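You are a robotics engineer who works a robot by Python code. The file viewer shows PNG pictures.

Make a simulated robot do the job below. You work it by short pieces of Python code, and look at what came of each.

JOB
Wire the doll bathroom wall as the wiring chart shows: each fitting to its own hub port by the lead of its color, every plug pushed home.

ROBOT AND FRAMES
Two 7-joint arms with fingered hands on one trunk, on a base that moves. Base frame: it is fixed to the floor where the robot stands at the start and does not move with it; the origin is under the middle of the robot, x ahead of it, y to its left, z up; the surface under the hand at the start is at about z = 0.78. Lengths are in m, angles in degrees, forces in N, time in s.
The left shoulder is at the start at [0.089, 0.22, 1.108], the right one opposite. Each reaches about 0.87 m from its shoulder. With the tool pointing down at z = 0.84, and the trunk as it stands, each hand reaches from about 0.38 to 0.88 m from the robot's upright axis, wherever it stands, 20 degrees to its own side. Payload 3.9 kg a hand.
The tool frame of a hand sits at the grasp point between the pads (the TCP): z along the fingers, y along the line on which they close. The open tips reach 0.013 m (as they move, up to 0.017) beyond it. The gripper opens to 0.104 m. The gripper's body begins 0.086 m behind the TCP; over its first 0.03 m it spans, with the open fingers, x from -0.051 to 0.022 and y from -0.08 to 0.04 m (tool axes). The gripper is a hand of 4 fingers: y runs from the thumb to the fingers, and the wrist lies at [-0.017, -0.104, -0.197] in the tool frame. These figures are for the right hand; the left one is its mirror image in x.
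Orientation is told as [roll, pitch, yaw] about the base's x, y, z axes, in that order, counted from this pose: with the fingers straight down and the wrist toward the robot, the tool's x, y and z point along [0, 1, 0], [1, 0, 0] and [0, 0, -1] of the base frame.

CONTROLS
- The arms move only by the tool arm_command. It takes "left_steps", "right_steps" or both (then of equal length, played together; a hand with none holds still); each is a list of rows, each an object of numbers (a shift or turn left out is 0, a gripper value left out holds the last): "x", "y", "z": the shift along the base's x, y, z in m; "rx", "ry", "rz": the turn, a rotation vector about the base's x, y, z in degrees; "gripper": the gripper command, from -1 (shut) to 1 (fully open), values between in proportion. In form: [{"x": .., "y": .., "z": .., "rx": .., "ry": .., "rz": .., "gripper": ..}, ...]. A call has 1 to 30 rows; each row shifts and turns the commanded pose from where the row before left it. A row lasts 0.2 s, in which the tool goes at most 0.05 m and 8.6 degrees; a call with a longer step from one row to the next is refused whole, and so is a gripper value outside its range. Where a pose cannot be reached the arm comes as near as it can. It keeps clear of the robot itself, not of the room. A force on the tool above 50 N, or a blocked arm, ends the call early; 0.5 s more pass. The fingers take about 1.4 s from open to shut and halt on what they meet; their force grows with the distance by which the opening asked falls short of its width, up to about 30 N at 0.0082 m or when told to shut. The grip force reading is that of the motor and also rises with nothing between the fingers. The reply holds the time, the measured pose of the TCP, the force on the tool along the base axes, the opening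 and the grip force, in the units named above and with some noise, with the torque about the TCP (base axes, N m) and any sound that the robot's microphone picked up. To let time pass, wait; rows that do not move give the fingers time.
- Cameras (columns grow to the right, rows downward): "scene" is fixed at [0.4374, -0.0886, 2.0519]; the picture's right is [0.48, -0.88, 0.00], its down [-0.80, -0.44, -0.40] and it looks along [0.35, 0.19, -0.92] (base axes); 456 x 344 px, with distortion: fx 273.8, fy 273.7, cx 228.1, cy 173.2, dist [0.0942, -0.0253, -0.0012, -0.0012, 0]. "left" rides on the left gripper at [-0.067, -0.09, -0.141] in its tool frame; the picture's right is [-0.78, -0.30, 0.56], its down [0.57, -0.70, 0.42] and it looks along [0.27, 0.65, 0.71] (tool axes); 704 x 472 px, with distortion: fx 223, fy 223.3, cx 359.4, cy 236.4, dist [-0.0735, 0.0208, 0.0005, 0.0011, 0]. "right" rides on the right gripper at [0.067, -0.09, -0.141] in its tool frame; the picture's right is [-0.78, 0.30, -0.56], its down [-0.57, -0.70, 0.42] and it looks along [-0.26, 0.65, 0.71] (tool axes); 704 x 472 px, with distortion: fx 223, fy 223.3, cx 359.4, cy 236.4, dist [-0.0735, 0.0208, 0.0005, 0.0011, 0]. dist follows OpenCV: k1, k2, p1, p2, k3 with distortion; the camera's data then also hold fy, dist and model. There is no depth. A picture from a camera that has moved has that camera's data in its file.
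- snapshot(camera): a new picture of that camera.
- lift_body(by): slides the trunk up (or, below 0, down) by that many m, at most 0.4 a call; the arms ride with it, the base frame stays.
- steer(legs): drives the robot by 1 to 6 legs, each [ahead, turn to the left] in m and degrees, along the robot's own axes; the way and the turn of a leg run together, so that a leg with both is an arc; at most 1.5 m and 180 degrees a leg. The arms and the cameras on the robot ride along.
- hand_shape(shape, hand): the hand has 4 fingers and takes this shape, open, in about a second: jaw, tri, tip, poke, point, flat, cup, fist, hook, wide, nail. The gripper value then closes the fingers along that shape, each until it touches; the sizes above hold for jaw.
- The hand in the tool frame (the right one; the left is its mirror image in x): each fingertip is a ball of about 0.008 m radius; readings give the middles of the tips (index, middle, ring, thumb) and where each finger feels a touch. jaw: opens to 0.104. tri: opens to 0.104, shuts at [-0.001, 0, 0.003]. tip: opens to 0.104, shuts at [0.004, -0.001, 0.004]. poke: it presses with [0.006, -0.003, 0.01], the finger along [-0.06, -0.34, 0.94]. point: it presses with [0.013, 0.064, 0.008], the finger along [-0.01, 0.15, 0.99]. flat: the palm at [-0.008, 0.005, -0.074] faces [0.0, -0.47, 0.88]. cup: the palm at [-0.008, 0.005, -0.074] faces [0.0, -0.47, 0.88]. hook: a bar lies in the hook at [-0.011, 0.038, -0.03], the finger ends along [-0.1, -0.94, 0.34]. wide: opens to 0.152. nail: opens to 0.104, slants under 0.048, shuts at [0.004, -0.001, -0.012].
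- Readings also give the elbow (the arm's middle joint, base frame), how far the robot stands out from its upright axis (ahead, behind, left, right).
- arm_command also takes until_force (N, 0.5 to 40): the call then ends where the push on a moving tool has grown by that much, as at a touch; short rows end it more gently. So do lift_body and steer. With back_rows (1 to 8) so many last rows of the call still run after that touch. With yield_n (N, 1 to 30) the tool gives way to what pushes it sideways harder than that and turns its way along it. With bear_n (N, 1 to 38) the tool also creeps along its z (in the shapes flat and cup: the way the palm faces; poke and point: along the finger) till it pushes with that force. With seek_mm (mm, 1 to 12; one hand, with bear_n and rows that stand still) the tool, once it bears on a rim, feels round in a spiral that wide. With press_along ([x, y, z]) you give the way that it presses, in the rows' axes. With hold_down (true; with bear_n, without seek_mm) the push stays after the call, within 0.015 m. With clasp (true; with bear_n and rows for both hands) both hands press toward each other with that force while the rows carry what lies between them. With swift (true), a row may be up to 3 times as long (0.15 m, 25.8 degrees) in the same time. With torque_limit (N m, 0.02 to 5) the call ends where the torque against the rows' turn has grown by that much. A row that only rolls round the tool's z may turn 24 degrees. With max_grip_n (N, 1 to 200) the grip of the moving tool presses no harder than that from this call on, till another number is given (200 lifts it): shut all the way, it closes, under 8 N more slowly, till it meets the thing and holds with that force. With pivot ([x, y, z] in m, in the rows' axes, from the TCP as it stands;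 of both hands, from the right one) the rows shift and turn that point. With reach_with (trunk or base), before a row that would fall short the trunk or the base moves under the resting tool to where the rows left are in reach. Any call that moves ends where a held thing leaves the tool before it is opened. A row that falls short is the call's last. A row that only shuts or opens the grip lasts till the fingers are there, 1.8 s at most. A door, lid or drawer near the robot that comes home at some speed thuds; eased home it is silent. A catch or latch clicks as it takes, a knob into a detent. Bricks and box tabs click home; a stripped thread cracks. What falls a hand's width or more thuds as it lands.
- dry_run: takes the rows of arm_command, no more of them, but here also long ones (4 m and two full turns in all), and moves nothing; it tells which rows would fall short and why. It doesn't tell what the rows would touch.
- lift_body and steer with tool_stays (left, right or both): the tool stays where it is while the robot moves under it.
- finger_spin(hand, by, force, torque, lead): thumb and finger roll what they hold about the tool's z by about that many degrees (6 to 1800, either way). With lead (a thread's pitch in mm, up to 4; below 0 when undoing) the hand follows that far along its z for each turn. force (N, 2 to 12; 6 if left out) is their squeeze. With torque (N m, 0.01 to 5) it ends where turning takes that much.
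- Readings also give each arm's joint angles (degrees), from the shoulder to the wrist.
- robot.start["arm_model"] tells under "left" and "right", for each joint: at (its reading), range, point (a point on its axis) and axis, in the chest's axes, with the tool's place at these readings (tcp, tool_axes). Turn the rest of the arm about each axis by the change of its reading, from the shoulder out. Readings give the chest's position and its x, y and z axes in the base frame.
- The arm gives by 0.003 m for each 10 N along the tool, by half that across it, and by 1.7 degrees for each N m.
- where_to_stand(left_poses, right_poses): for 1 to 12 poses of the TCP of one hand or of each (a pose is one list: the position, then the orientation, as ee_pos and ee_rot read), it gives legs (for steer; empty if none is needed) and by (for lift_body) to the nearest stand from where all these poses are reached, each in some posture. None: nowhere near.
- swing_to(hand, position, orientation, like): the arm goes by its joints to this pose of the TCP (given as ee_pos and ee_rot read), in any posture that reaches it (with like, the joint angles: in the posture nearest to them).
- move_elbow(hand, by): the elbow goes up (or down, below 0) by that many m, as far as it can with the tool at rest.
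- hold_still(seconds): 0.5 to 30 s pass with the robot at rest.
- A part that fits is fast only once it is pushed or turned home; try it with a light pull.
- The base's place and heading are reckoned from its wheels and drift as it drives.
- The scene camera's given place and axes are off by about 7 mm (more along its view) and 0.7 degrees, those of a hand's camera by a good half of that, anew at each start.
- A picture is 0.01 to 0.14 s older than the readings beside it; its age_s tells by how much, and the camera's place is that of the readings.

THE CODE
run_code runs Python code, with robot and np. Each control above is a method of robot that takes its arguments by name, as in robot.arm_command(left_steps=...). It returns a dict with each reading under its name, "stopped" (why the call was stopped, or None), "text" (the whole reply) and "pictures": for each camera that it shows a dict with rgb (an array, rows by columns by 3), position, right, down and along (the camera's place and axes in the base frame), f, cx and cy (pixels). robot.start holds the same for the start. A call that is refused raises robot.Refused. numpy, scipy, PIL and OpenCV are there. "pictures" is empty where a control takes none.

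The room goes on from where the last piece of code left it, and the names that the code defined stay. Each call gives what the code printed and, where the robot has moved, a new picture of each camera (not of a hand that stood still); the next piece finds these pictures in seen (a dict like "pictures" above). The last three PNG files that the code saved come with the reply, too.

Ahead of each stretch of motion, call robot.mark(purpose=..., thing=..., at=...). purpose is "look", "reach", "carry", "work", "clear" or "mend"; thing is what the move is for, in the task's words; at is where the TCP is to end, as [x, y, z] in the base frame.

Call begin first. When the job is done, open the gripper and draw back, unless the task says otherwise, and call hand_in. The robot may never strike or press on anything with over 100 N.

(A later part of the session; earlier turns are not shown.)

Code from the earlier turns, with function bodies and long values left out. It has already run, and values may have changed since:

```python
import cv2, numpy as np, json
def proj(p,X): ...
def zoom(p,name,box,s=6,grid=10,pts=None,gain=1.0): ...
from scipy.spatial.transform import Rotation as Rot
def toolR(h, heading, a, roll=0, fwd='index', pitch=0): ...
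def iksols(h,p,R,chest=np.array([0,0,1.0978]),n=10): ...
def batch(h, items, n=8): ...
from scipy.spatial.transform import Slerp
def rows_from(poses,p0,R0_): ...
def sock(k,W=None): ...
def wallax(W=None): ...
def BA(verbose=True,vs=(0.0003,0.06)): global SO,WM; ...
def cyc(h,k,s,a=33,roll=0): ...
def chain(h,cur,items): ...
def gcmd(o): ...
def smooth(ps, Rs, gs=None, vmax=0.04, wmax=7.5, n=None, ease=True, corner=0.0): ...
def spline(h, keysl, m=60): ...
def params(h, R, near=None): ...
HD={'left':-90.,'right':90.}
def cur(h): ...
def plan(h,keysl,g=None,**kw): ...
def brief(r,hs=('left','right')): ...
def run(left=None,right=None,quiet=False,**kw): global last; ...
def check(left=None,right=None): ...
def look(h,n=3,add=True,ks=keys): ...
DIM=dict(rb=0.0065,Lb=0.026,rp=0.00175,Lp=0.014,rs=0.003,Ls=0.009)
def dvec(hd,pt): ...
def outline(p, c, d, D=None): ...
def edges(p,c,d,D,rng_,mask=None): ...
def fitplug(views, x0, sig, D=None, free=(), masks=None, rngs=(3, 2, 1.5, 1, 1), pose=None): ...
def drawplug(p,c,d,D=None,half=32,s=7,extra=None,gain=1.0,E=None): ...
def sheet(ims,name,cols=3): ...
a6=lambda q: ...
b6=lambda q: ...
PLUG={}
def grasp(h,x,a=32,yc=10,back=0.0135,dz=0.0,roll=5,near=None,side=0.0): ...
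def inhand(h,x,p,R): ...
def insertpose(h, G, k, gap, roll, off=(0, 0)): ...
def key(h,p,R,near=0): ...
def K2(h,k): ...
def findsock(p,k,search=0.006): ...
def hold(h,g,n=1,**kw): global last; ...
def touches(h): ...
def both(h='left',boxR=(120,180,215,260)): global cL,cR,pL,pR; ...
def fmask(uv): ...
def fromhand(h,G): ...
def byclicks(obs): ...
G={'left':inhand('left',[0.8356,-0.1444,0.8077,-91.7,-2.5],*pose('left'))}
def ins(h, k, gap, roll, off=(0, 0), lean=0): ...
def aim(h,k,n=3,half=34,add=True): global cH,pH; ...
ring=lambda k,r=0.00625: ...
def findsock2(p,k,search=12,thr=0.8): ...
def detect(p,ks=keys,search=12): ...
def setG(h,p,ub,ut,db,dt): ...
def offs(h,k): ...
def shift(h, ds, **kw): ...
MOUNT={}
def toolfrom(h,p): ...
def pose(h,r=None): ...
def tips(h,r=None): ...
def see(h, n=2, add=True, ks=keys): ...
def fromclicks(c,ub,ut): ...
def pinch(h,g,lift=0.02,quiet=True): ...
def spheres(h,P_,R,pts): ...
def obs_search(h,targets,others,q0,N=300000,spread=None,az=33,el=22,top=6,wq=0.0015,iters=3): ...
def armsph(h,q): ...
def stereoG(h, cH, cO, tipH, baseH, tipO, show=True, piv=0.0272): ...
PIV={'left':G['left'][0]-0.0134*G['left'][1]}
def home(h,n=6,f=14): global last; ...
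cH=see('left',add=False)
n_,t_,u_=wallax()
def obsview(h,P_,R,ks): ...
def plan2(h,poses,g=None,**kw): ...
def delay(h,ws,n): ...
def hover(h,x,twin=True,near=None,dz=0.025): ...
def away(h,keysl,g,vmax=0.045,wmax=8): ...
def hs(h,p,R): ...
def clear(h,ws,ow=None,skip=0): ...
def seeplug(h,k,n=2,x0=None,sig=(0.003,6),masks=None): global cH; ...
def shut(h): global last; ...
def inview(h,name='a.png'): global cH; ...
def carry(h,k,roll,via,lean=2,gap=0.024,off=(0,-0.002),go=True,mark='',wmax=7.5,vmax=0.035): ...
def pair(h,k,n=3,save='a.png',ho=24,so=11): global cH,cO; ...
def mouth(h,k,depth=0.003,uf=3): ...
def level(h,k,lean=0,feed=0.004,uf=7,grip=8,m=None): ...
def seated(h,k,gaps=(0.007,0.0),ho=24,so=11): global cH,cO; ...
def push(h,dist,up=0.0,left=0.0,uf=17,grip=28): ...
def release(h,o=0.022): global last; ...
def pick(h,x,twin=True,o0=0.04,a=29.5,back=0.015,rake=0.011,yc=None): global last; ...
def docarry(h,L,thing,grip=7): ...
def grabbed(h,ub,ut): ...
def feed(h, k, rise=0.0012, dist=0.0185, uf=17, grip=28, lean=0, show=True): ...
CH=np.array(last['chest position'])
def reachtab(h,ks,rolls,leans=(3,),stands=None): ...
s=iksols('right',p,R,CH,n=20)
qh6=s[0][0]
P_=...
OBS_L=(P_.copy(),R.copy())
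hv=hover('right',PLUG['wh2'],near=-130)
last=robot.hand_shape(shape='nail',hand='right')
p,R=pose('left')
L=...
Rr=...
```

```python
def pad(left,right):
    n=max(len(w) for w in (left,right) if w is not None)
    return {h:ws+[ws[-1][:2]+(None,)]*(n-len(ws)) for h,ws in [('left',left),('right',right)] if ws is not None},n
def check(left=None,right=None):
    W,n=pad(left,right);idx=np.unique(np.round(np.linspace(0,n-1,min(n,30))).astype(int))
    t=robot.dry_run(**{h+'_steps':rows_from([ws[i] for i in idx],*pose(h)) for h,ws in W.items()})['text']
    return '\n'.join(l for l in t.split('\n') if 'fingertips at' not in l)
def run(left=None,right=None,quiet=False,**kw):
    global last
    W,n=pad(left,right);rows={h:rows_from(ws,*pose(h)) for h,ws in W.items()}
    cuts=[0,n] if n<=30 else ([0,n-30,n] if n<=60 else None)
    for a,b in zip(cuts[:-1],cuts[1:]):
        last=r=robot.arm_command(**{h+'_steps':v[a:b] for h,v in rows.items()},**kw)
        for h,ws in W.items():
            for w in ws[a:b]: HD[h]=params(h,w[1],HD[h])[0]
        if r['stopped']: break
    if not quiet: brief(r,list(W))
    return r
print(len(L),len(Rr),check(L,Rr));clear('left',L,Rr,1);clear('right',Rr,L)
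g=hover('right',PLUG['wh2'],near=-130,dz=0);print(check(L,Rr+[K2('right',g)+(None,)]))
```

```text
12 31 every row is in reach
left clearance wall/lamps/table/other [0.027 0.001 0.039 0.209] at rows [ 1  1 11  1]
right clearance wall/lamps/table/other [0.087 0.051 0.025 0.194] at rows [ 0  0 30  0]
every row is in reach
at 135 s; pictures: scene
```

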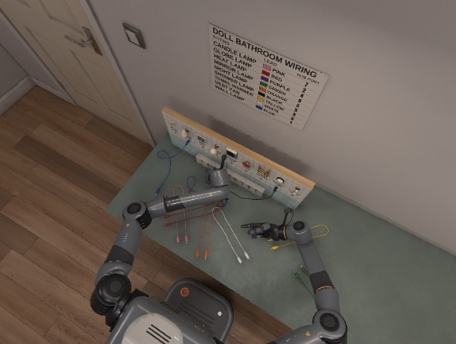

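```python
def backout(h):
    n,t,u=wallax();p,R=pose(h);hu=-R[:,2]-n*(-R[:,2]@n);hu/=np.linalg.norm(hu)
    return [p-0.03*n+0.012*hu,p-0.06*n+0.04*hu]
b=backout('left')
L=plan2('left',[(b[0],R),(b[1],R),(np.array([0.78,0.25,0.88]),Slerp([0,1],Rot.from_matrix([R,OBS_L[1]]))(0.35).as_matrix()),OBS_L],vmax=0.025,wmax=6)
Rr=plan2('right',[(np.array([0.67,-0.10,0.90]),toolR('right',50,40,25)),(np.array([0.64,-0.12,0.88]),toolR('right',-30,30,3)),(hv[0]+[0,0,0.03],toolR('right',-105,30,3)),K2('right',hv)],g=gcmd(0.04),wmax=8.5)
print(len(L),len(Rr),check(L,Rr));clear('left',L,Rr,0);clear('right',Rr,L)
r=run(L,Rr);HD['right']=-127
x=seeplug('right','wh2')
```

```text
15 30 every row is in reach
left clearance wall/lamps/table/other [0.005 0.004 0.02  0.189] at rows [0 0 0 0]
right clearance wall/lamps/table/other [0.088 0.052 0.025 0.189] at rows [ 0  0 29  0]
t 143.4 stopped None
["left joints allow a turn about the tool's z of: [180.0, -40.0]", "right joints allow a turn about the tool's z of: [90.0, -270.0]"]
left {'ee_pos': [0.7573, 0.3199, 0.8687], 'ee_rot': [28.6, 75.0, 121.5], 'ft_force': [-0.1, -0.1, -0.3], 'wrist_torque': [-0.01, 0.0, -0.05], 'opening': 0.0232, 'grip_force': 0.0, 'fingertips': [[-0.0088, 0.0165, -0.0117], [0.0113, -0.0046, -0.0461], [0.0299, -0.007, -0.0531], [0.0003, -0.0198, -0.0139]], 'joint angles': [28.2, 63.9, -13.7, 83.9, 107.2, -96.4, 111.9], 'elbow': [0.3976, 0.4664, 1.0003]}
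right {'ee_pos': [0.6306, -0.1116, 0.8021], 'ee_rot': [29.7, 2.8, 142.5], 'ft_force': [-0.4, -0.1, -0.7], 'wrist_torque': [0.0, 0.05, 0.03], 'opening': 0.0406, 'grip_force': 0.1, 'fingertips': [[0.0095, 0.0273, -0.0119], [-0.0104, -0.0026, -0.0459], [-0.0293, -0.0076, -0.0536], [0.0011, -0.0279, -0.014]], 'joint angles': [93.9, 38.5, -119.4, 72.7, -34.8, 88.2, 78.3], 'elbow': [0.5637, -0.2895, 1.1414]}
chest [0.1947, 0.0012, 1.0927] [0.1965, -0.0004, 0.0]
wh2 [ 6.163000e-01 -1.183000e-01  7.862000e-01 -1.220029e+02 -1.700000e-03] [1.00e-04 1.00e-04 5.85e-01] moved mm [ 1.4 -0.3]
at 143 s; pictures: scene, right, left, a.png
```

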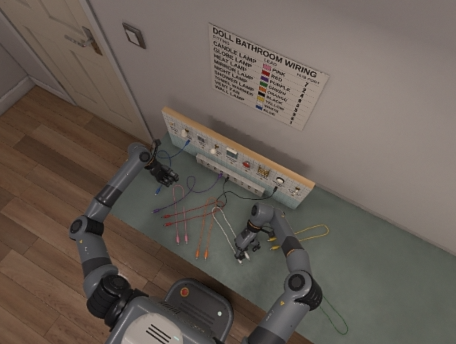

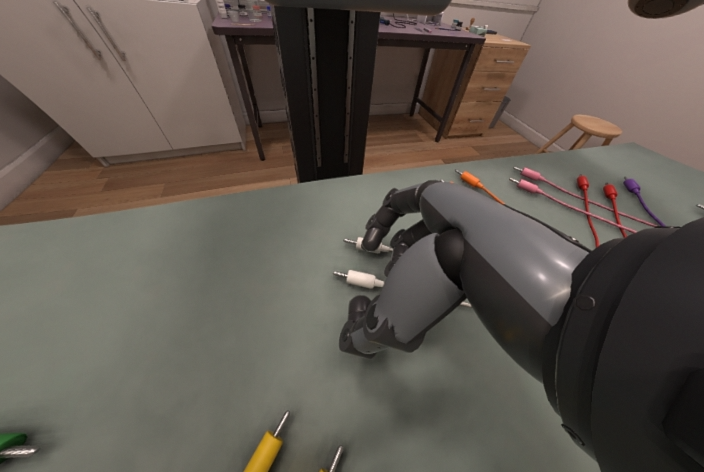

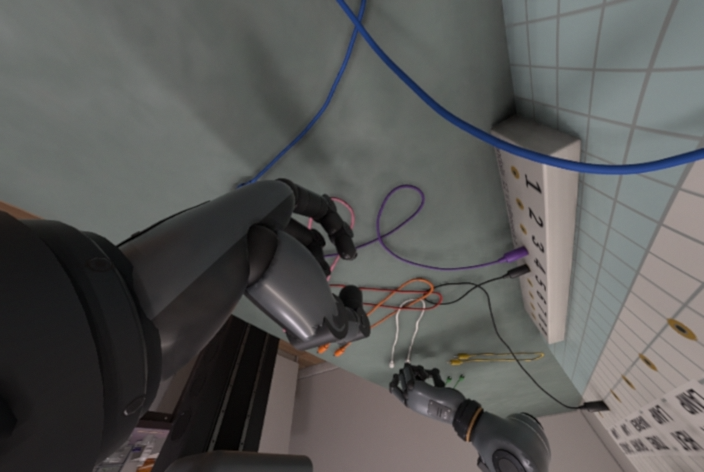

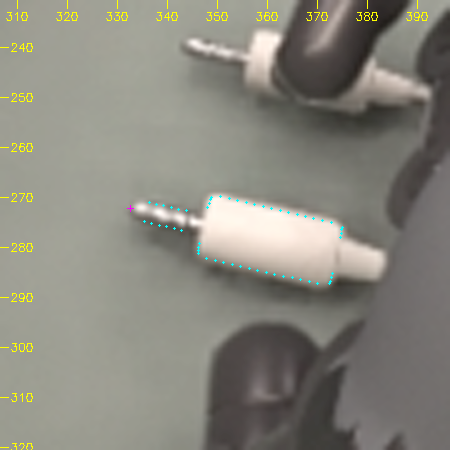

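```python
cO=see('left',n=3)
BA(vs=(0.0008,0.08));n_,t_,u_=wallax()
x=seeplug('right','wh2')
if pick('right',x): shut('right')
inview('right')
```

```text
left sockets {'f3': np.float64(0.0), 'f4': np.float64(0.2), 'f5': np.float64(0.2), 'h1': np.float64(0.1), 'h2': np.float64(0.2), 'h3': np.float64(0.1)} shift mm [-0.3  0.6  1.1]
wall [ 0.9291  0.1384 -2.0651  0.0761  0.9307  0.0239  0.038   0.8126 -0.    ] +- [0.0004 0.0004 0.0577 0.0001 0.0006 0.0001 0.     0.0006 0.0001]
left [4.4 1.9 0.2] [ 0.28  0.13 -0.12] +- [0.4 0.4 0.6] [0.04 0.04 0.05]
right [-1.4  0.8 -1.6] [-0.22 -0.21  0.09] +- [0.7 0.7 1. ] [0.07 0.07 0.07]
so [-0.2  1.   0. ] [ 0.   -0.05 -0.02]
rms px [0.05, 0.05, 0.07, 0.05, 0.06, 0.08, 0.04, 0.09, 0.04, 0.08, 0.05, 0.07, 0.09, 0.05, 0.07, 0.01, 0.19, 0.02, 0.11]
dv [(0.3, 0.03), (0.3, 0.07), (0.6, 0.05), (0.4, 0.04), (0.8, 0.06), (0.6, 0.04), (1.1, 0.05), (1.0, 0.06), (1.0, 0.03), (0.5, 0.06), (1.6, 0.04), (0.9, 0.04), (0.4, 0.04), (0.6, 0.05), (0.9, 0.01), (0.1, 0.0), (0.4, 0.04), (1.1, 0.01), (0.8, 0.07)]
wh2 [ 6.16100e-01 -1.18500e-01  7.86200e-01 -1.22001e+02 -1.70000e-03] [1.000e-04 1.000e-04 6.306e-01] moved mm [-0.2 -0.2]
stopped in row 8 (right hand): the force on the tool changed by as much as was asked; the commanded pose now lies on the row's line, as far along as the tool got 0.0205
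tips [[0.6124, -0.1008, 0.7919], [0.648, -0.1185, 0.7927]]
tips [[0.6149, -0.1015, 0.7929], [0.6463, -0.1171, 0.7912]]
t 149.8 stopped None
["right joints allow a turn about the tool's z of: [80.0, -270.0]"]
right {'ee_pos': [0.6316, -0.1117, 0.7776], 'ee_rot': [29.2, 3.0, 141.4], 'ft_force': [0.0, -1.1, 2.7], 'wrist_torque': [0.02, 0.02, -0.04], 'opening': 0.0057, 'grip_force': 5.0, 'fingertips': [[0.0079, 0.0081, -0.0129], [-0.0109, -0.0025, -0.0551], [-0.0294, -0.0064, -0.0619], [0.0012, -0.0138, -0.0129]], 'touch': [[0.0049, 0.0029, -0.0064], None, None, [0.0019, -0.008, -0.0089]], 'joint angles': [91.3, 37.2, -119.7, 70.6, -35.2, 86.2, 77.6], 'elbow': [0.568, -0.2915, 1.1281]}
chest [0.1945, 0.001, 1.0927] [0.1965, -0.0004, 0.0]
tips [[0.6243, -0.1066, 0.7923], [0.6452, -0.1158, 0.7902]]
touch 0 [ 0.6283 -0.1105  0.7854]
touch 3 [ 0.6392 -0.1143  0.7867]
at 150 s; pictures: scene, right, a.png
```

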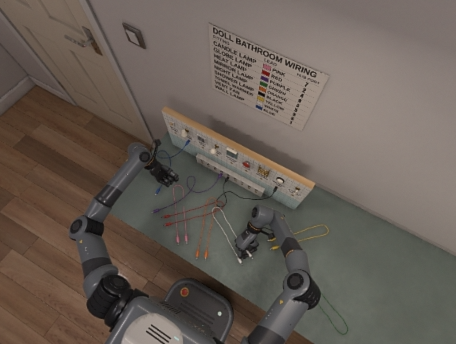

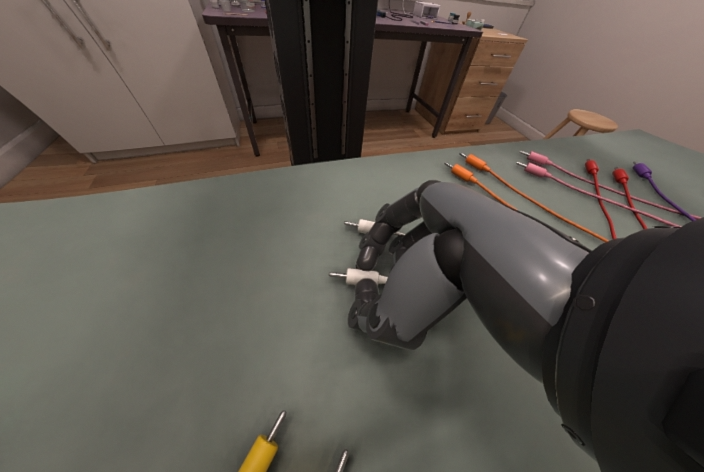

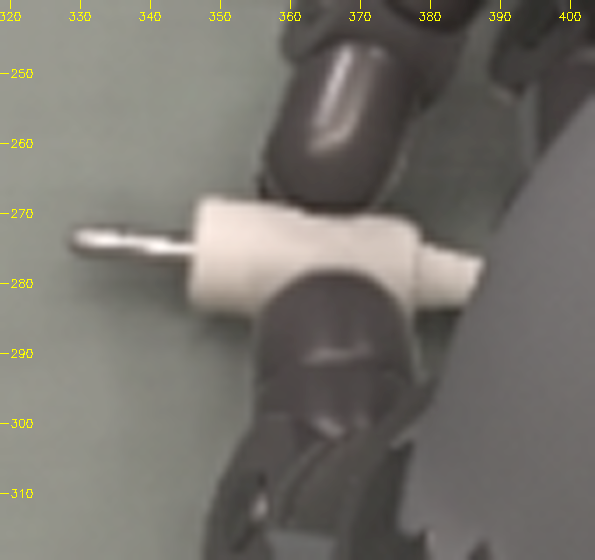

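```python
grabbed('right',(346.4,275.6),(328.3,273.7))
robot.mark(purpose='carry',thing='white lead plug to hub port 6',at=[0.87,0.1,0.803])
def lift(h,grip=7):
    p,R=pose(h);r=run(**{h:[(p+[0,0,z],R,-1) for z in (0.007,0.015,0.023)]},max_grip_n=grip,quiet=True);print(r['stopped'],r[h+'_opening'],r[h+'_grip_force'],r.get(h+'_touch'));inview(h)
lift('right')
```

```text
a_eff 29.9 skew 13.7 [ 0.0141 -0.0069 -0.002 ]
None 0.0044 3.9 [[0.0035, 0.0034, -0.0057], None, None, [-0.0003, -0.0071, -0.0097]]
at 151 s; pictures: scene, right, a.png
```

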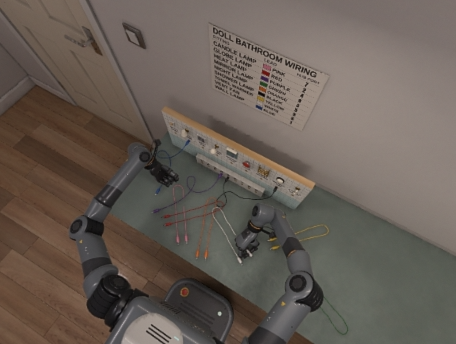

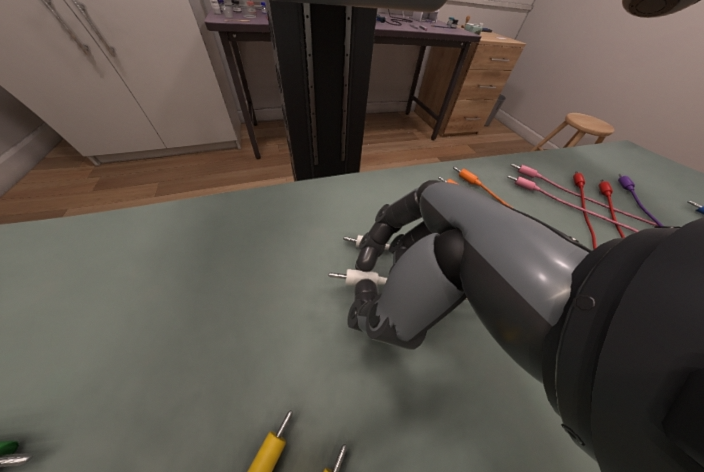

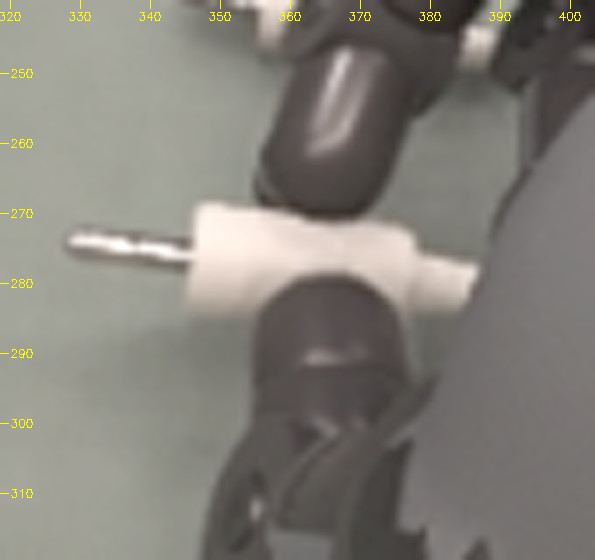

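```python
def carry(h,k,roll,via,lean=2,gap=0.024,off=(0,-0.001),wmax=8.2,vmax=0.035,lifted=False,high=0.012,back=0.055):
    p,R=ins(h,k,gap,roll,off=off,lean=lean);kp=key(h,p,R,via[-1][1] if via else 0);k0=cur(h)
    up=[] if lifted else [(k0[0]+[0,0,z],toolR(h,*k0[1:]),None) for z in (0.008,0.017)]
    z0=0 if lifted else 0.017
    n_,t_,u_=wallax()
    ps,Rs=spline(h,[(k0[0]+[0,0,z0],)+k0[1:],(k0[0]+[0,0,z0+0.03],)+k0[1:]]+via+[(kp[0]-back*n_+[0,0,high],kp[1],kp[2],kp[3]),kp])
    L=up+smooth(ps,Rs,vmax=vmax,wmax=wmax);L=[(p,R,-1) for p,R,_ in L]
    ph,Rh=ins(h,k,-0.008,roll,lean=max(lean,4))
    print(len(L),check(**{h:L+[(ph,Rh,None)]}));clear(h,L,skip=3)
    ph,Rh=ins(h,k,-0.002,roll,lean=max(lean,4));clear(h,[(ph,Rh)]);print('lens at home',(ph+Rh@MOUNT[h][0]).round(3))
    return L
def docarry(h,L,thing,grip=7):
    robot.mark(purpose='carry',thing=thing,at=[float(v) for v in L[-1][0]])
    return run(**{h:L},max_grip_n=grip)
L=carry('right','h6',38,[([0.72,0.0,0.86],-60,28,20)],lean=4,off=(0,0),lifted=True,high=0.03)
```

```text
18 every row is in reach
right clearance wall/lamps/table/other [0.025 0.025 0.005 0.163] at rows [17 17 17 17]
right clearance wall/lamps/table/other [-0.001 -0.001  0.005  0.166] at rows [0 0 0 0]
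lens at home [0.89  0.079 0.98 ]
at 151 s; pictures: scene
```

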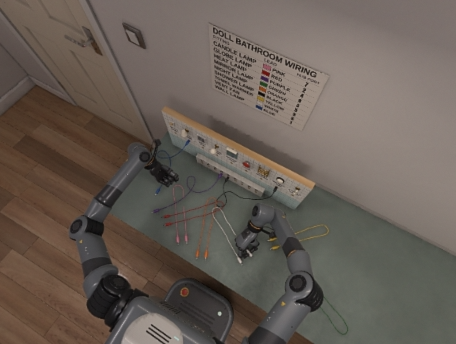

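```python
r=docarry('right',L,'white lead plug to hub port 6');touches('right')
pair('right','h6')
```

```text
t 155.0 stopped None
["right joints allow a turn about the tool's z of: [230.0, -70.0]"]
right {'ee_pos': [0.8683, 0.1051, 0.801], 'ee_rot': [24.2, 37.7, -106.7], 'ft_force': [-0.2, 0.1, -0.2], 'wrist_torque': [0.04, -0.01, 0.0], 'opening': 0.0033, 'grip_force': 3.5, 'fingertips': [[0.0084, 0.0076, -0.0114], [-0.0121, -0.0017, -0.0569], [-0.03, -0.0047, -0.0648], [-0.0001, -0.0142, -0.0129]], 'touch': [[0.0034, 0.003, -0.0055], None, None, [0.0046, -0.0086, -0.0049]], 'joint angles': [98.1, 7.5, -110.4, 40.4, -75.5, 63.5, -6.4], 'elbow': [0.5665, -0.1335, 1.1205]}
chest [0.1947, 0.001, 1.0933] [0.1965, -0.0004, 0.0]
tips [[0.867, 0.0904, 0.8073], [0.8643, 0.1105, 0.819]]
touch 0 [0.8673 0.0988 0.8042]
touch 3 [0.8712 0.1073 0.8113]
right sockets {'f5': np.float64(0.1), 'h3': np.float64(0.1), 'h6': np.float64(0.1), 'h7': np.float64(0.1), 'h8': np.float64(0.2), 'h9': np.float64(0.3)} shift mm [ 0.1 -0.5 -0.5]
left sockets {'f3': np.float64(0.0), 'f4': np.float64(0.2), 'f5': np.float64(0.1), 'f6': np.float64(0.1), 'h1': np.float64(0.1), 'h2': np.float64(0.2), 'h3': np.float64(0.0), 'h6': np.float64(0.1)} shift mm [-0.4 -0.   0.6]
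tip minus socket (in, left, up) mm [-10.1   0.5  -0.9] heading-wall -0.4 pitch 3.9
predicted own base/tip [[346.4, 275.6], [328.3, 273.7]] other tip [[521.7 284.3]]
at 155 s; pictures: scene, right, a.png
```

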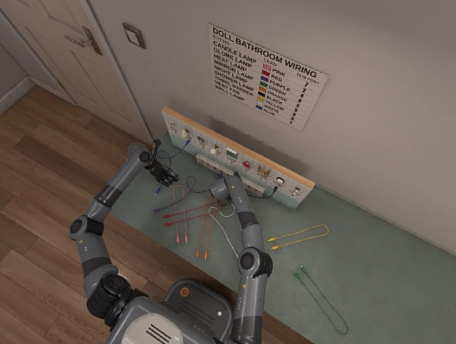

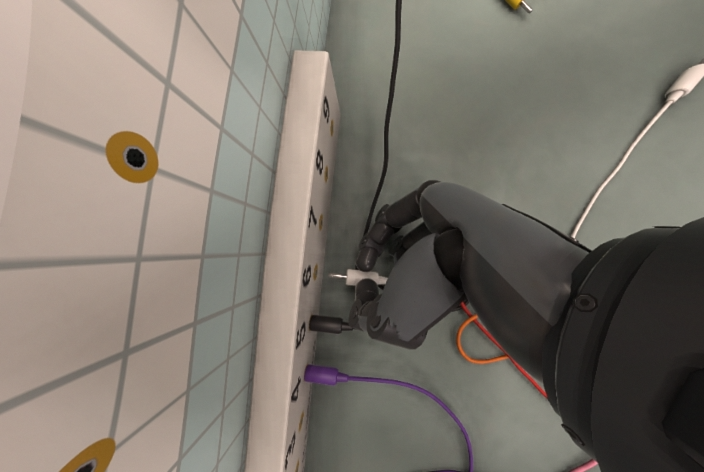

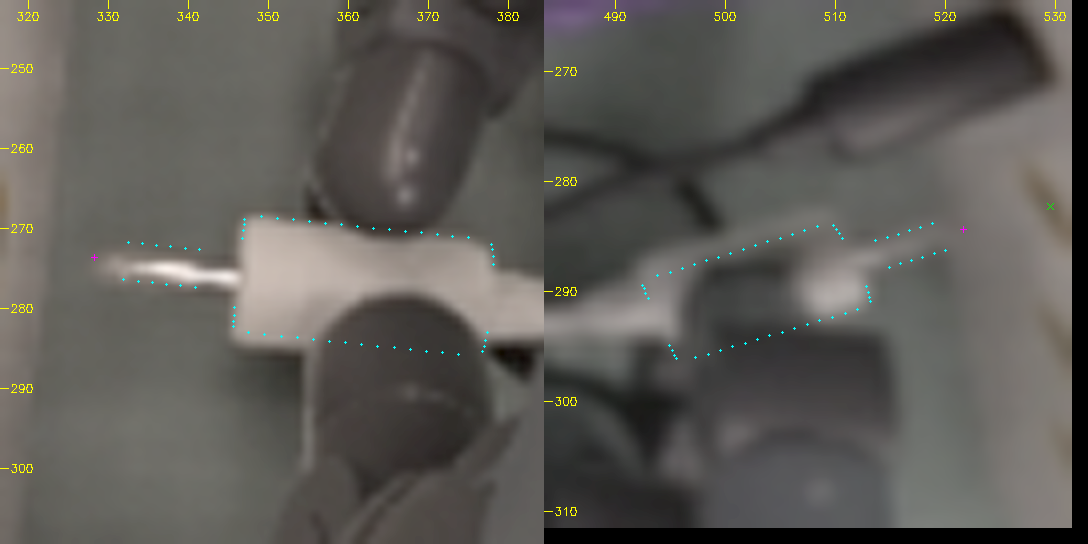

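```python
def enh(c,ctr,half=16,s=16,pts=None):
    x0,y0=int(ctr[0]-half),int(ctr[1]-half);img=c['rgb'].astype(float);roi=img[max(y0+half//2,0):y0+3*half//2,max(x0+half//2,0):x0+3*half//2]
    lo,hi=np.percentile(roi,3),np.percentile(roi,97);im=np.clip((img-lo)/(hi-lo)*200+25,0,255).astype(np.uint8)
    return zoom(im,None,(x0,y0,x0+2*half,y0+2*half),s,grid=5,pts=pts)
def tipview(h,n=6):
    global cO
    cO=see('left' if h=='right' else 'right',n=n,add=False)
    x=fromhand(h,G[h]);tip=x[:3]+dvec(x[3],x[4])*DIM['Lp']
    sheet([enh(c,proj(c,tip-0.004*n_)[0],pts=proj(c,tip)) for c in (cH,cO)],'b.png')
tipview('right')
```

```text
left sockets {'f3': np.float64(0.0), 'f4': np.float64(0.2), 'f5': np.float64(0.1), 'f6': np.float64(0.1), 'h1': np.float64(0.1), 'h2': np.float64(0.2), 'h3': np.float64(0.0), 'h6': np.float64(0.1)} shift mm [-0.5 -0.1  0.6]
at 155 s; pictures: b.png
```

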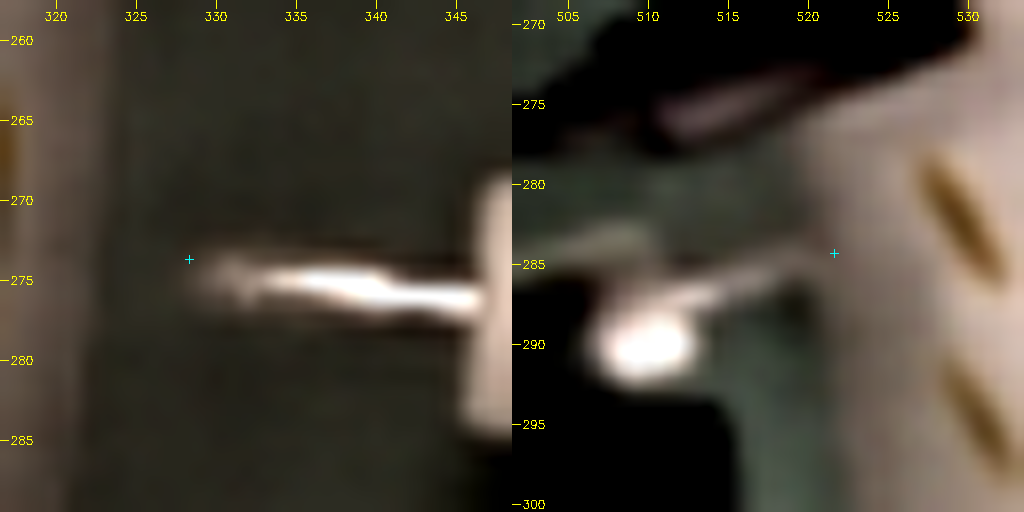

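```python
stereoG('right',cH,cO,(328.3,274.9),(346.2,276.6),(521.4,283.5),show=False)
robot.mark(purpose='work',thing='white lead plug into hub port 6',at=[0.894,0.104,0.803])
r=mouth('right','h6');touches('right')
pair('right','h6')
```

```text
resid [array([-0.1,  0. ]), array([-0.,  0.])] pinch to tip 0.0285 a_eff 33.2 skew 12.5
tip minus socket (in, left, up) mm [-10.    1.5  -1.7] heading-wall 0.6 pitch 0.6
t 156.6 stopped None
["right joints allow a turn about the tool's z of: [230.0, -70.0]"]
right {'ee_pos': [0.8803, 0.1027, 0.8025], 'ee_rot': [24.3, 37.8, -106.9], 'ft_force': [-1.8, -1.0, -1.2], 'wrist_torque': [-0.01, -0.02, 0.01], 'opening': 0.0033, 'grip_force': 3.4, 'fingertips': [[0.0073, 0.0078, -0.0115], [-0.0108, -0.0027, -0.0533], [-0.0302, -0.0061, -0.0611], [-0.0001, -0.0142, -0.0129]], 'touch': [[0.0038, 0.0029, -0.0063], None, None, [0.0025, -0.0076, -0.0054]], 'joint angles': [96.9, 5.9, -110.0, 35.4, -74.8, 64.2, -9.6], 'elbow': [0.5606, -0.1304, 1.1134]}
chest [0.1946, 0.0011, 1.0933] [0.1965, -0.0004, 0.0]
tips [[0.8779, 0.0883, 0.8084], [0.8763, 0.1081, 0.8205]]
touch 0 [0.8792 0.096  0.8065]
touch 3 [0.881  0.1049 0.8119]
right sockets {'f5': np.float64(0.0), 'h3': np.float64(0.1), 'h6': np.float64(0.0), 'h7': np.float64(0.1), 'h8': np.float64(0.2), 'h9': np.float64(0.2)} shift mm [0.7 0.7 0.5]
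left sockets {'f3': np.float64(0.0), 'f4': np.float64(0.1), 'f5': np.float64(0.2), 'f6': np.float64(0.0), 'h1': np.float64(0.1), 'h2': np.float64(0.2), 'h3': np.float64(0.0)} shift mm [-0.4  0.   0.5]
tip minus socket (in, left, up) mm [ 2.5  0.1 -0.1] heading-wall 0.5 pitch 0.7
predicted own base/tip [[346.3, 276.6], [328.3, 274.9]] other tip [[531.4 281.3]]
at 157 s; pictures: scene, right, a.png
```

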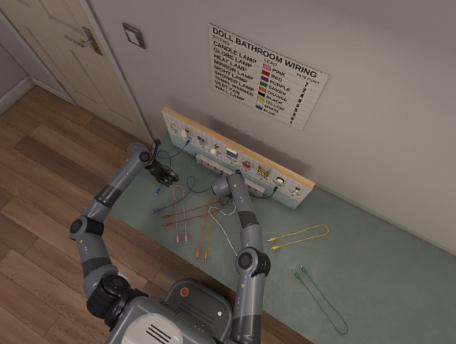

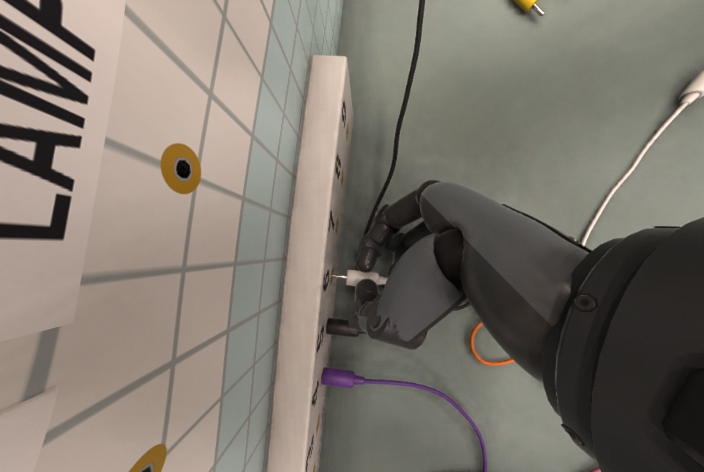

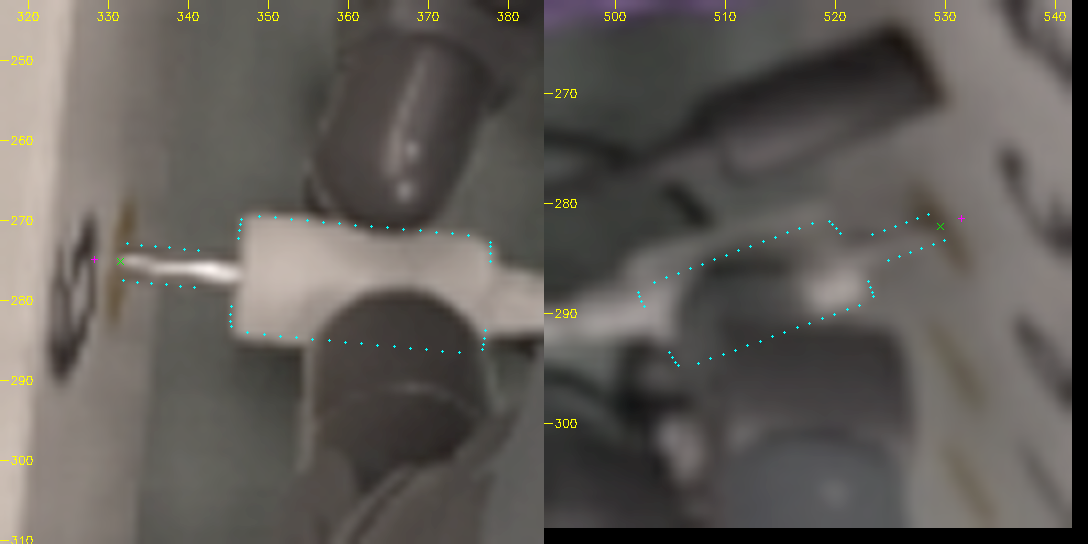

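```python
r=feed('right','h6',rise=0.0018)
```

```text
angle 0.9 off [0.1 1.8 2.3]
t 159.3 stopped stopped in row 9 (right hand): the force on the tool changed by as much as was asked; the commanded pose now lies on the row's line, as far along as the tool got
["right joints allow a turn about the tool's z of: [30.0, -70.0]", "stopped in row 9 (right hand): the force on the tool changed by as much as was asked; the commanded pose now lies on the row's line, as far along as the tool got"]
right {'ee_pos': [0.8933, 0.1028, 0.8042], 'ee_rot': [24.1, 37.5, -107.3], 'ft_force': [-6.5, -3.0, 1.7], 'wrist_torque': [-0.01, 0.01, -0.02], 'opening': 0.0011, 'grip_force': 28.2, 'fingertips': [[0.0073, 0.0078, -0.0115], [-0.0109, -0.0022, -0.0576], [-0.0297, -0.0047, -0.0641], [-0.0047, -0.0122, -0.0133]], 'touch': [[0.0037, 0.0035, -0.0063], None, None, [-0.0016, -0.0067, -0.007]], 'joint angles': [95.2, 2.6, -109.5, 27.2, -73.8, 65.9, -14.2], 'elbow': [0.5592, -0.1164, 1.0981]}
chest [0.194, 0.0, 1.0938] [0.1966, -0.0004, 0.0]
tips [[0.8909, 0.0885, 0.8101], [0.885, 0.109, 0.8197]]
touch 0 [0.8919 0.0957 0.8078]
touch 3 [0.8897 0.1058 0.8128]
right sockets {'f5': np.float64(0.0)} shift mm [-0.4 -1.  -0.4]
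left sockets {'f3': np.float64(0.2), 'f4': np.float64(0.3), 'f5': np.float64(0.2), 'f6': np.float64(0.1), 'h1': np.float64(0.2), 'h2': np.float64(0.1), 'h3': np.float64(0.0)} shift mm [ 0.7 -1.1  0.1]
pinch minus socket [-13.7  -2.9   3.1]
at 159 s; pictures: scene, right, a.png
```

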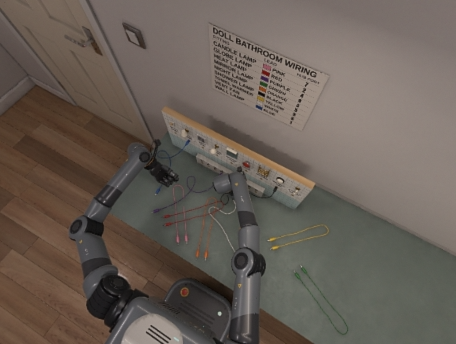

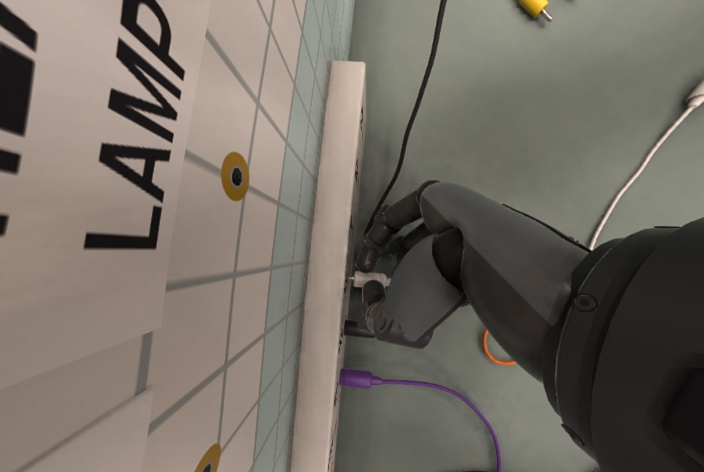

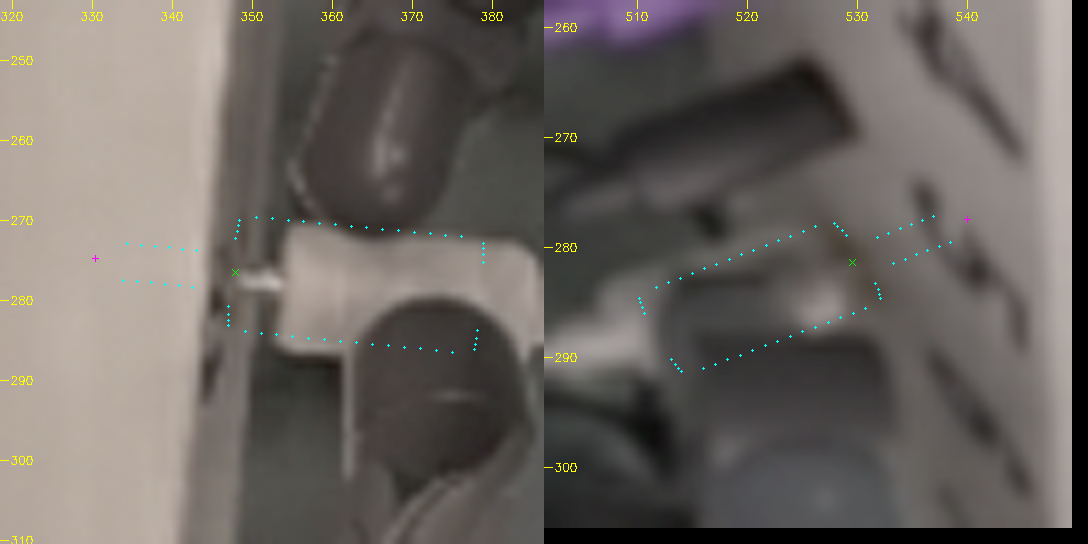

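```python
def regrip(h,k,gap,back=0.0185,seat=0.0,o=0.018):
    n,t,u=wallax();release(h,o);c=see(h,add=False)
    p,R=pose(h);hu=-R[:,2]-n*(-R[:,2]@n);hu/=np.linalg.norm(hu)
    v=p+R@PIV[h]-sock(k);print('pinch minus socket',np.round([v@n*1e3,v@t*1e3,v@u*1e3],1))
    p1=sock(k)-n*(gap+back)+seat*hu-R@PIV[h]
    run(**{h:[(0.4*p+0.6*p1,R,None),(p1,R,None)]},quiet=True)
    hold(h,-1,1,max_grip_n=30);touches(h)
robot.mark(purpose='mend',thing='white lead plug in hub port 6',at=[0.885,0.105,0.802])
regrip('right','h6',0.0045,seat=0.0)
seated('right','h6',(0.0045,))
```

```text
None 0.0197 [0.1, -0.2, -0.1] None []
right sockets {'f5': np.float64(0.1), 'h3': np.float64(0.2), 'h8': np.float64(0.1), 'h9': np.float64(0.4)} shift mm [0.3 0.  0.3]
pinch minus socket [-15.2  -2.2   1. ]
t 162.5 stopped None
["right joints allow a turn about the tool's z of: [240.0, -70.0]"]
right {'ee_pos': [0.8841, 0.1062, 0.8033], 'ee_rot': [24.4, 37.8, -106.6], 'ft_force': [0.0, -1.9, 0.4], 'mean force': [-0.38, -0.63, 0.26], 'wrist_torque': [0.04, 0.08, -0.09], 'opening': 0.0065, 'grip_force': 29.7, 'fingertips': [[0.0082, 0.0087, -0.0117], [-0.0107, -0.0033, -0.0478], [-0.03, -0.0073, -0.0561], [0.0001, -0.0116, -0.0139]], 'touch': [[0.0083, 0.0045, -0.0066], None, None, [0.003, -0.0076, -0.0078]], 'joint angles': [96.5, 4.7, -109.7, 33.1, -74.8, 64.5, -10.6], 'elbow': [0.5616, -0.1256, 1.1081]}
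chest [0.1956, -0.0001, 1.094] [0.1965, -0.0004, 0.0]
tips [[0.8822, 0.0906, 0.8091], [0.8791, 0.1091, 0.8204]]
touch 0 [0.8861 0.0959 0.808 ]
touch 3 [0.8839 0.1072 0.8146]
right sockets {'f5': np.float64(0.0), 'h3': np.float64(0.2), 'h6': np.float64(0.0), 'h7': np.float64(0.3), 'h8': np.float64(0.1), 'h9': np.float64(0.1)} shift mm [ 1.5 -0.5  0.4]
left sockets {'f3': np.float64(0.1), 'f4': np.float64(0.1), 'f5': np.float64(0.2), 'f6': np.float64(0.0), 'h1': np.float64(0.1), 'h2': np.float64(0.2), 'h3': np.float64(0.2)} shift mm [1.  0.4 1.4]
pinch minus socket [-22.7   0.3  -0.3]
at 163 s; pictures: scene, right, a.png
```

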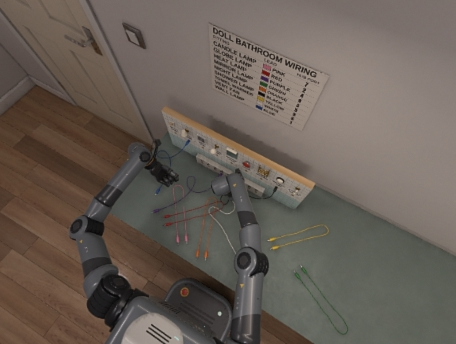

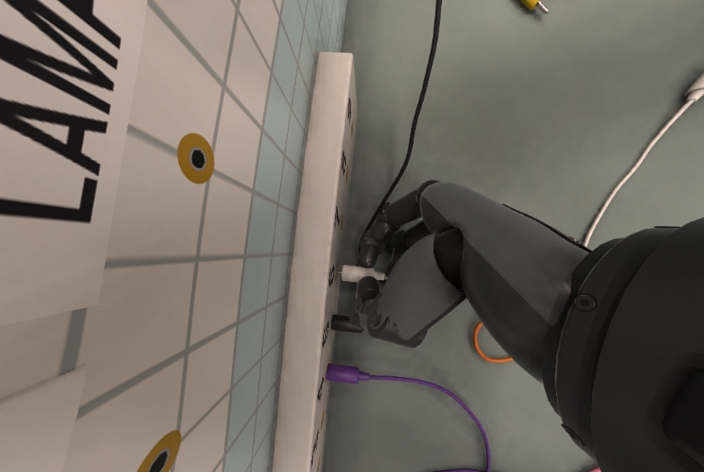

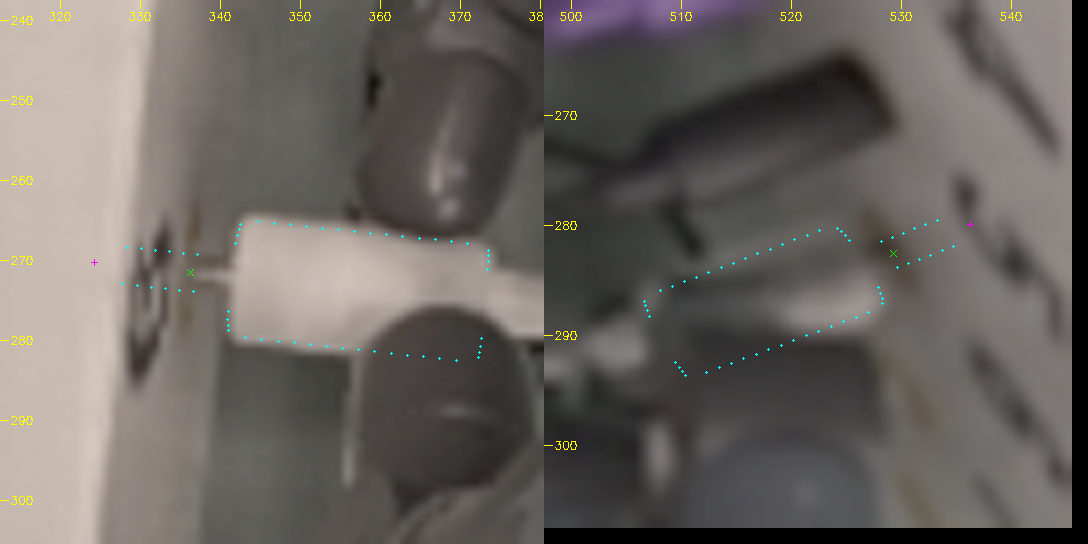

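```python
n_,t_,u_=wallax()
p,R=pose('right');print(p,last['right_ft_force'])
robot.mark(purpose='work',thing='white plug into hub port 6',at=[float(v) for v in p+0.005*n_])
r=push('right',0.0135,uf=22,grip=30)
seated('right','h6',(0.0,))
```

```text
[0.88419155 0.10639268 0.80252879] [0.0, -1.9, 0.4]
t 164.0 stopped None
["right joints allow a turn about the tool's z of: [20.0, -70.0]", 'heard: snap']
right {'ee_pos': [0.8914, 0.1063, 0.8016], 'ee_rot': [24.0, 37.6, -107.2], 'ft_force': [-14.0, -5.9, 0.0], 'wrist_torque': [0.1, 0.0, -0.23], 'opening': 0.0029, 'grip_force': 30.4, 'fingertips': [[0.0088, 0.0093, -0.0104], [-0.0105, -0.0021, -0.0571], [-0.03, -0.0055, -0.0644], [-0.0032, -0.01, -0.014]], 'touch': [[0.0056, 0.0037, -0.0087], None, None, [-0.0011, -0.0048, -0.0101]], 'joint angles': [94.9, 2.1, -109.3, 26.9, -73.9, 65.8, -14.2], 'elbow': [0.558, -0.1143, 1.0972]}
chest [0.1938, -0.001, 1.0937] [0.1964, -0.0004, 0.0]
tips [[0.8905, 0.0905, 0.8063], [0.8834, 0.1097, 0.8168]]
touch 0 [0.8902 0.0971 0.8074]
touch 3 [0.8861 0.1063 0.8115]
right sockets {'f5': np.float64(0.1), 'h3': np.float64(0.2), 'h9': np.float64(0.4)} shift mm [0.1 0.1 0.5]
left sockets {'f3': np.float64(0.2), 'f4': np.float64(0.2), 'f5': np.float64(0.3), 'f6': np.float64(0.2), 'h1': np.float64(0.1), 'h2': np.float64(0.2), 'h3': np.float64(0.2)} shift mm [ 0.  -0.4 -0.3]
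pinch minus socket [-15.6   0.1  -0.8]
at 164 s; pictures: scene, right, a.png
```

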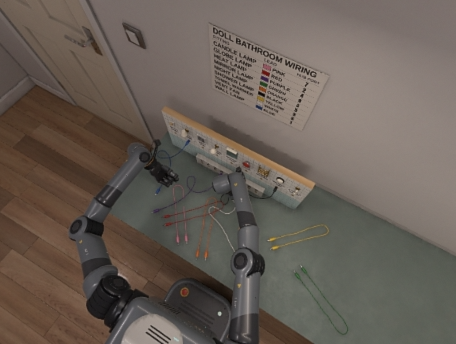

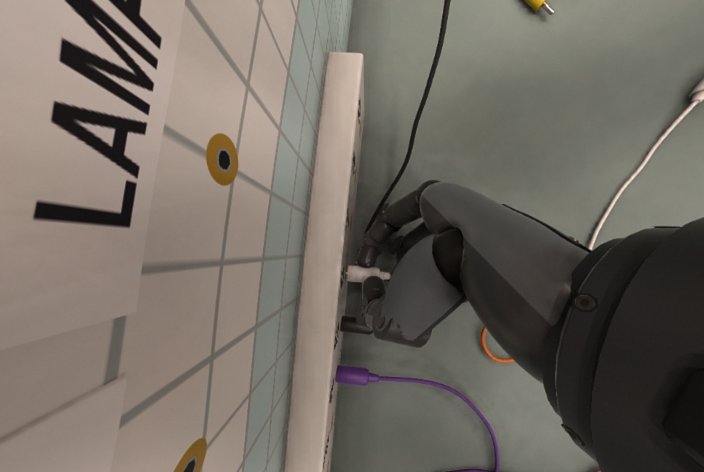

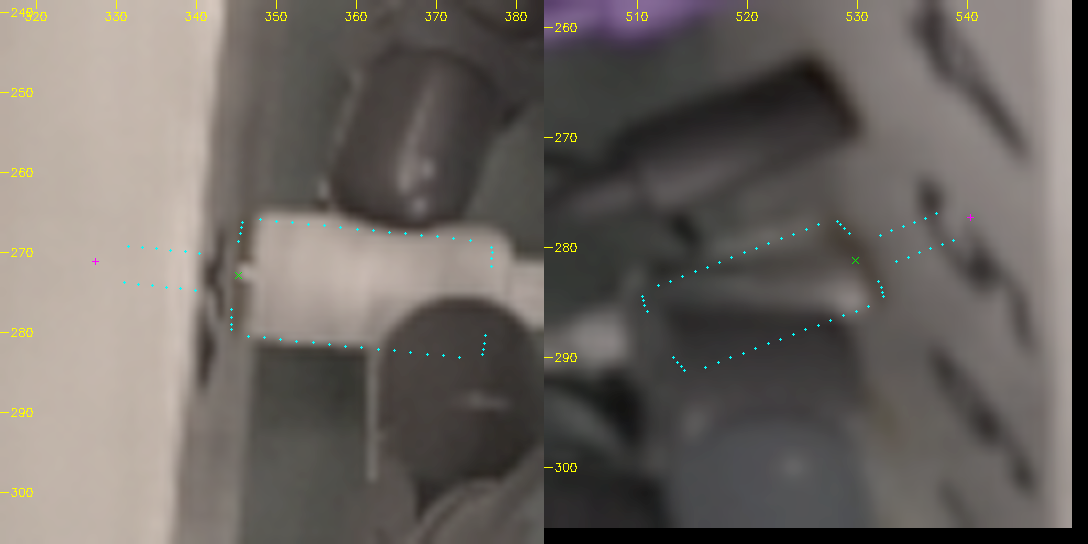

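```python
cH=see('right',n=6,add=False)
sheet([drawplug(cH,sock(k),n_,half=26,s=10,extra=[sock(k)],gain=1.6) for k in ('h6','h5','h4')],'a.png')
zoom(cH,'b.png',(320,250,400,400),7,gain=1.6);print(last['right_ft_force'])
```

```text
right sockets {'f5': np.float64(0.1), 'h3': np.float64(0.3), 'h9': np.float64(0.4)} shift mm [0.  0.1 0.6]
[-14.0, -5.9, 0.0]
at 164 s; pictures: a.png, b.png
```

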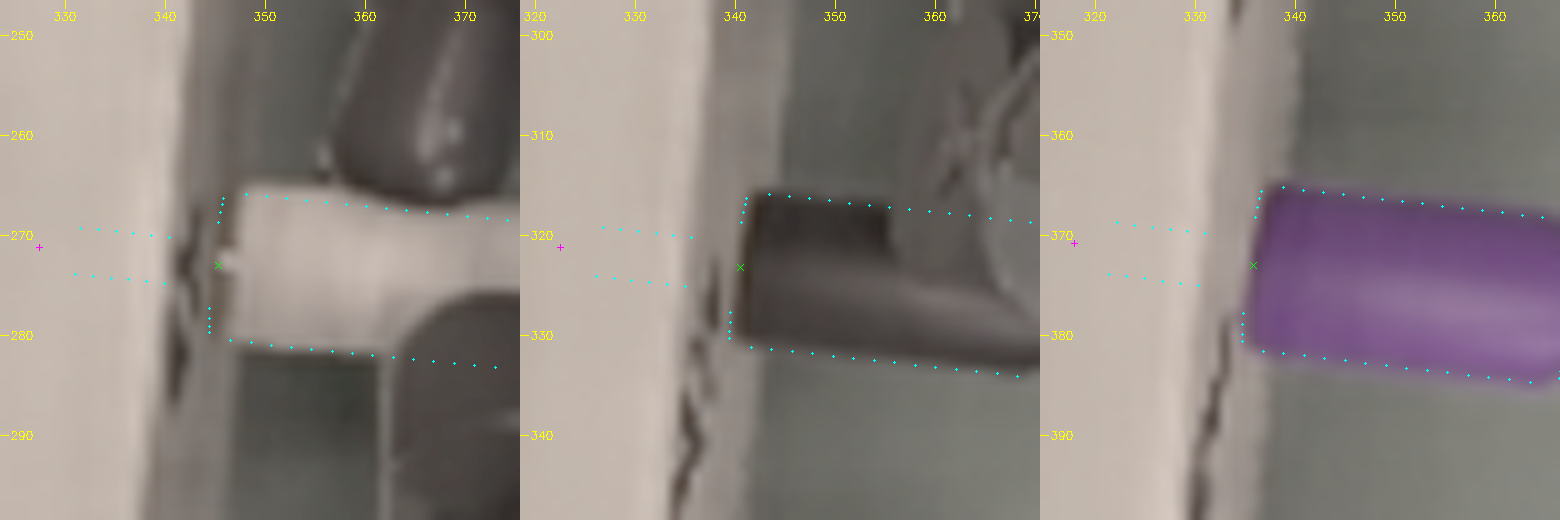

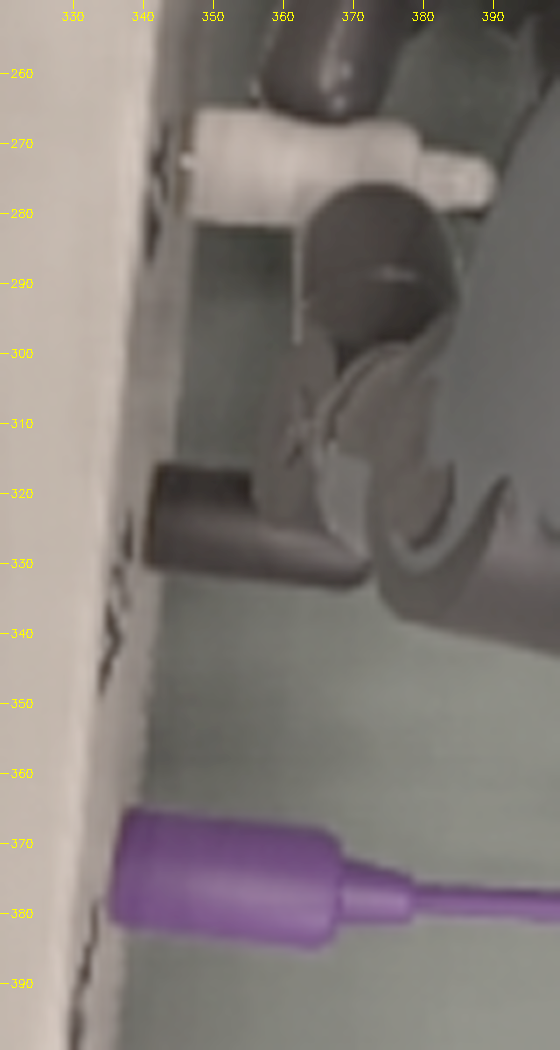

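```python
p,R=pose('right')
ws=[(p+a*n_+b*t_,R,-1) for a,b in ((0.0005,-0.0015),(0.002,-0.002),(0.0035,-0.002))]
print(check(right=ws))
r=run(right=ws,until_force=12,max_grip_n=30);touches('right')
cH=see('right',n=4,add=False)
sheet([drawplug(cH,sock(k),n_,half=26,s=10,extra=[sock(k)],gain=1.6) for k in ('h6','h5','h4')],'a.png')
```

```text
every row is in reach
t 164.9 stopped None
["right joints allow a turn about the tool's z of: [20.0, -70.0]"]
right {'ee_pos': [0.8924, 0.1065, 0.8012], 'ee_rot': [23.9, 37.5, -106.9], 'ft_force': [-18.1, -3.1, -0.5], 'wrist_torque': [0.07, 0.03, -0.21], 'opening': 0.0029, 'grip_force': 29.6, 'fingertips': [[0.0088, 0.0093, -0.0104], [-0.0105, -0.0021, -0.0571], [-0.03, -0.0055, -0.0644], [-0.0053, -0.0094, -0.0142]], 'touch': [[0.0059, 0.0037, -0.0077], None, None, [-0.0018, -0.0045, -0.011]], 'joint angles': [94.5, 1.7, -109.3, 25.7, -73.8, 65.8, -15.0], 'elbow': [0.5552, -0.1134, 1.0936]}
chest [0.193, 0.0, 1.0933] [0.1965, -0.0004, 0.0]
tips [[0.8916, 0.0907, 0.8059], [0.8825, 0.1104, 0.8155]]
touch 0 [0.8921 0.0975 0.8064]
touch 3 [0.8859 0.1063 0.8113]
right sockets {'f5': np.float64(0.0), 'h9': np.float64(0.1)} shift mm [ 0.5 -0.8 -0.6]
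at 165 s; pictures: scene, a.png
```

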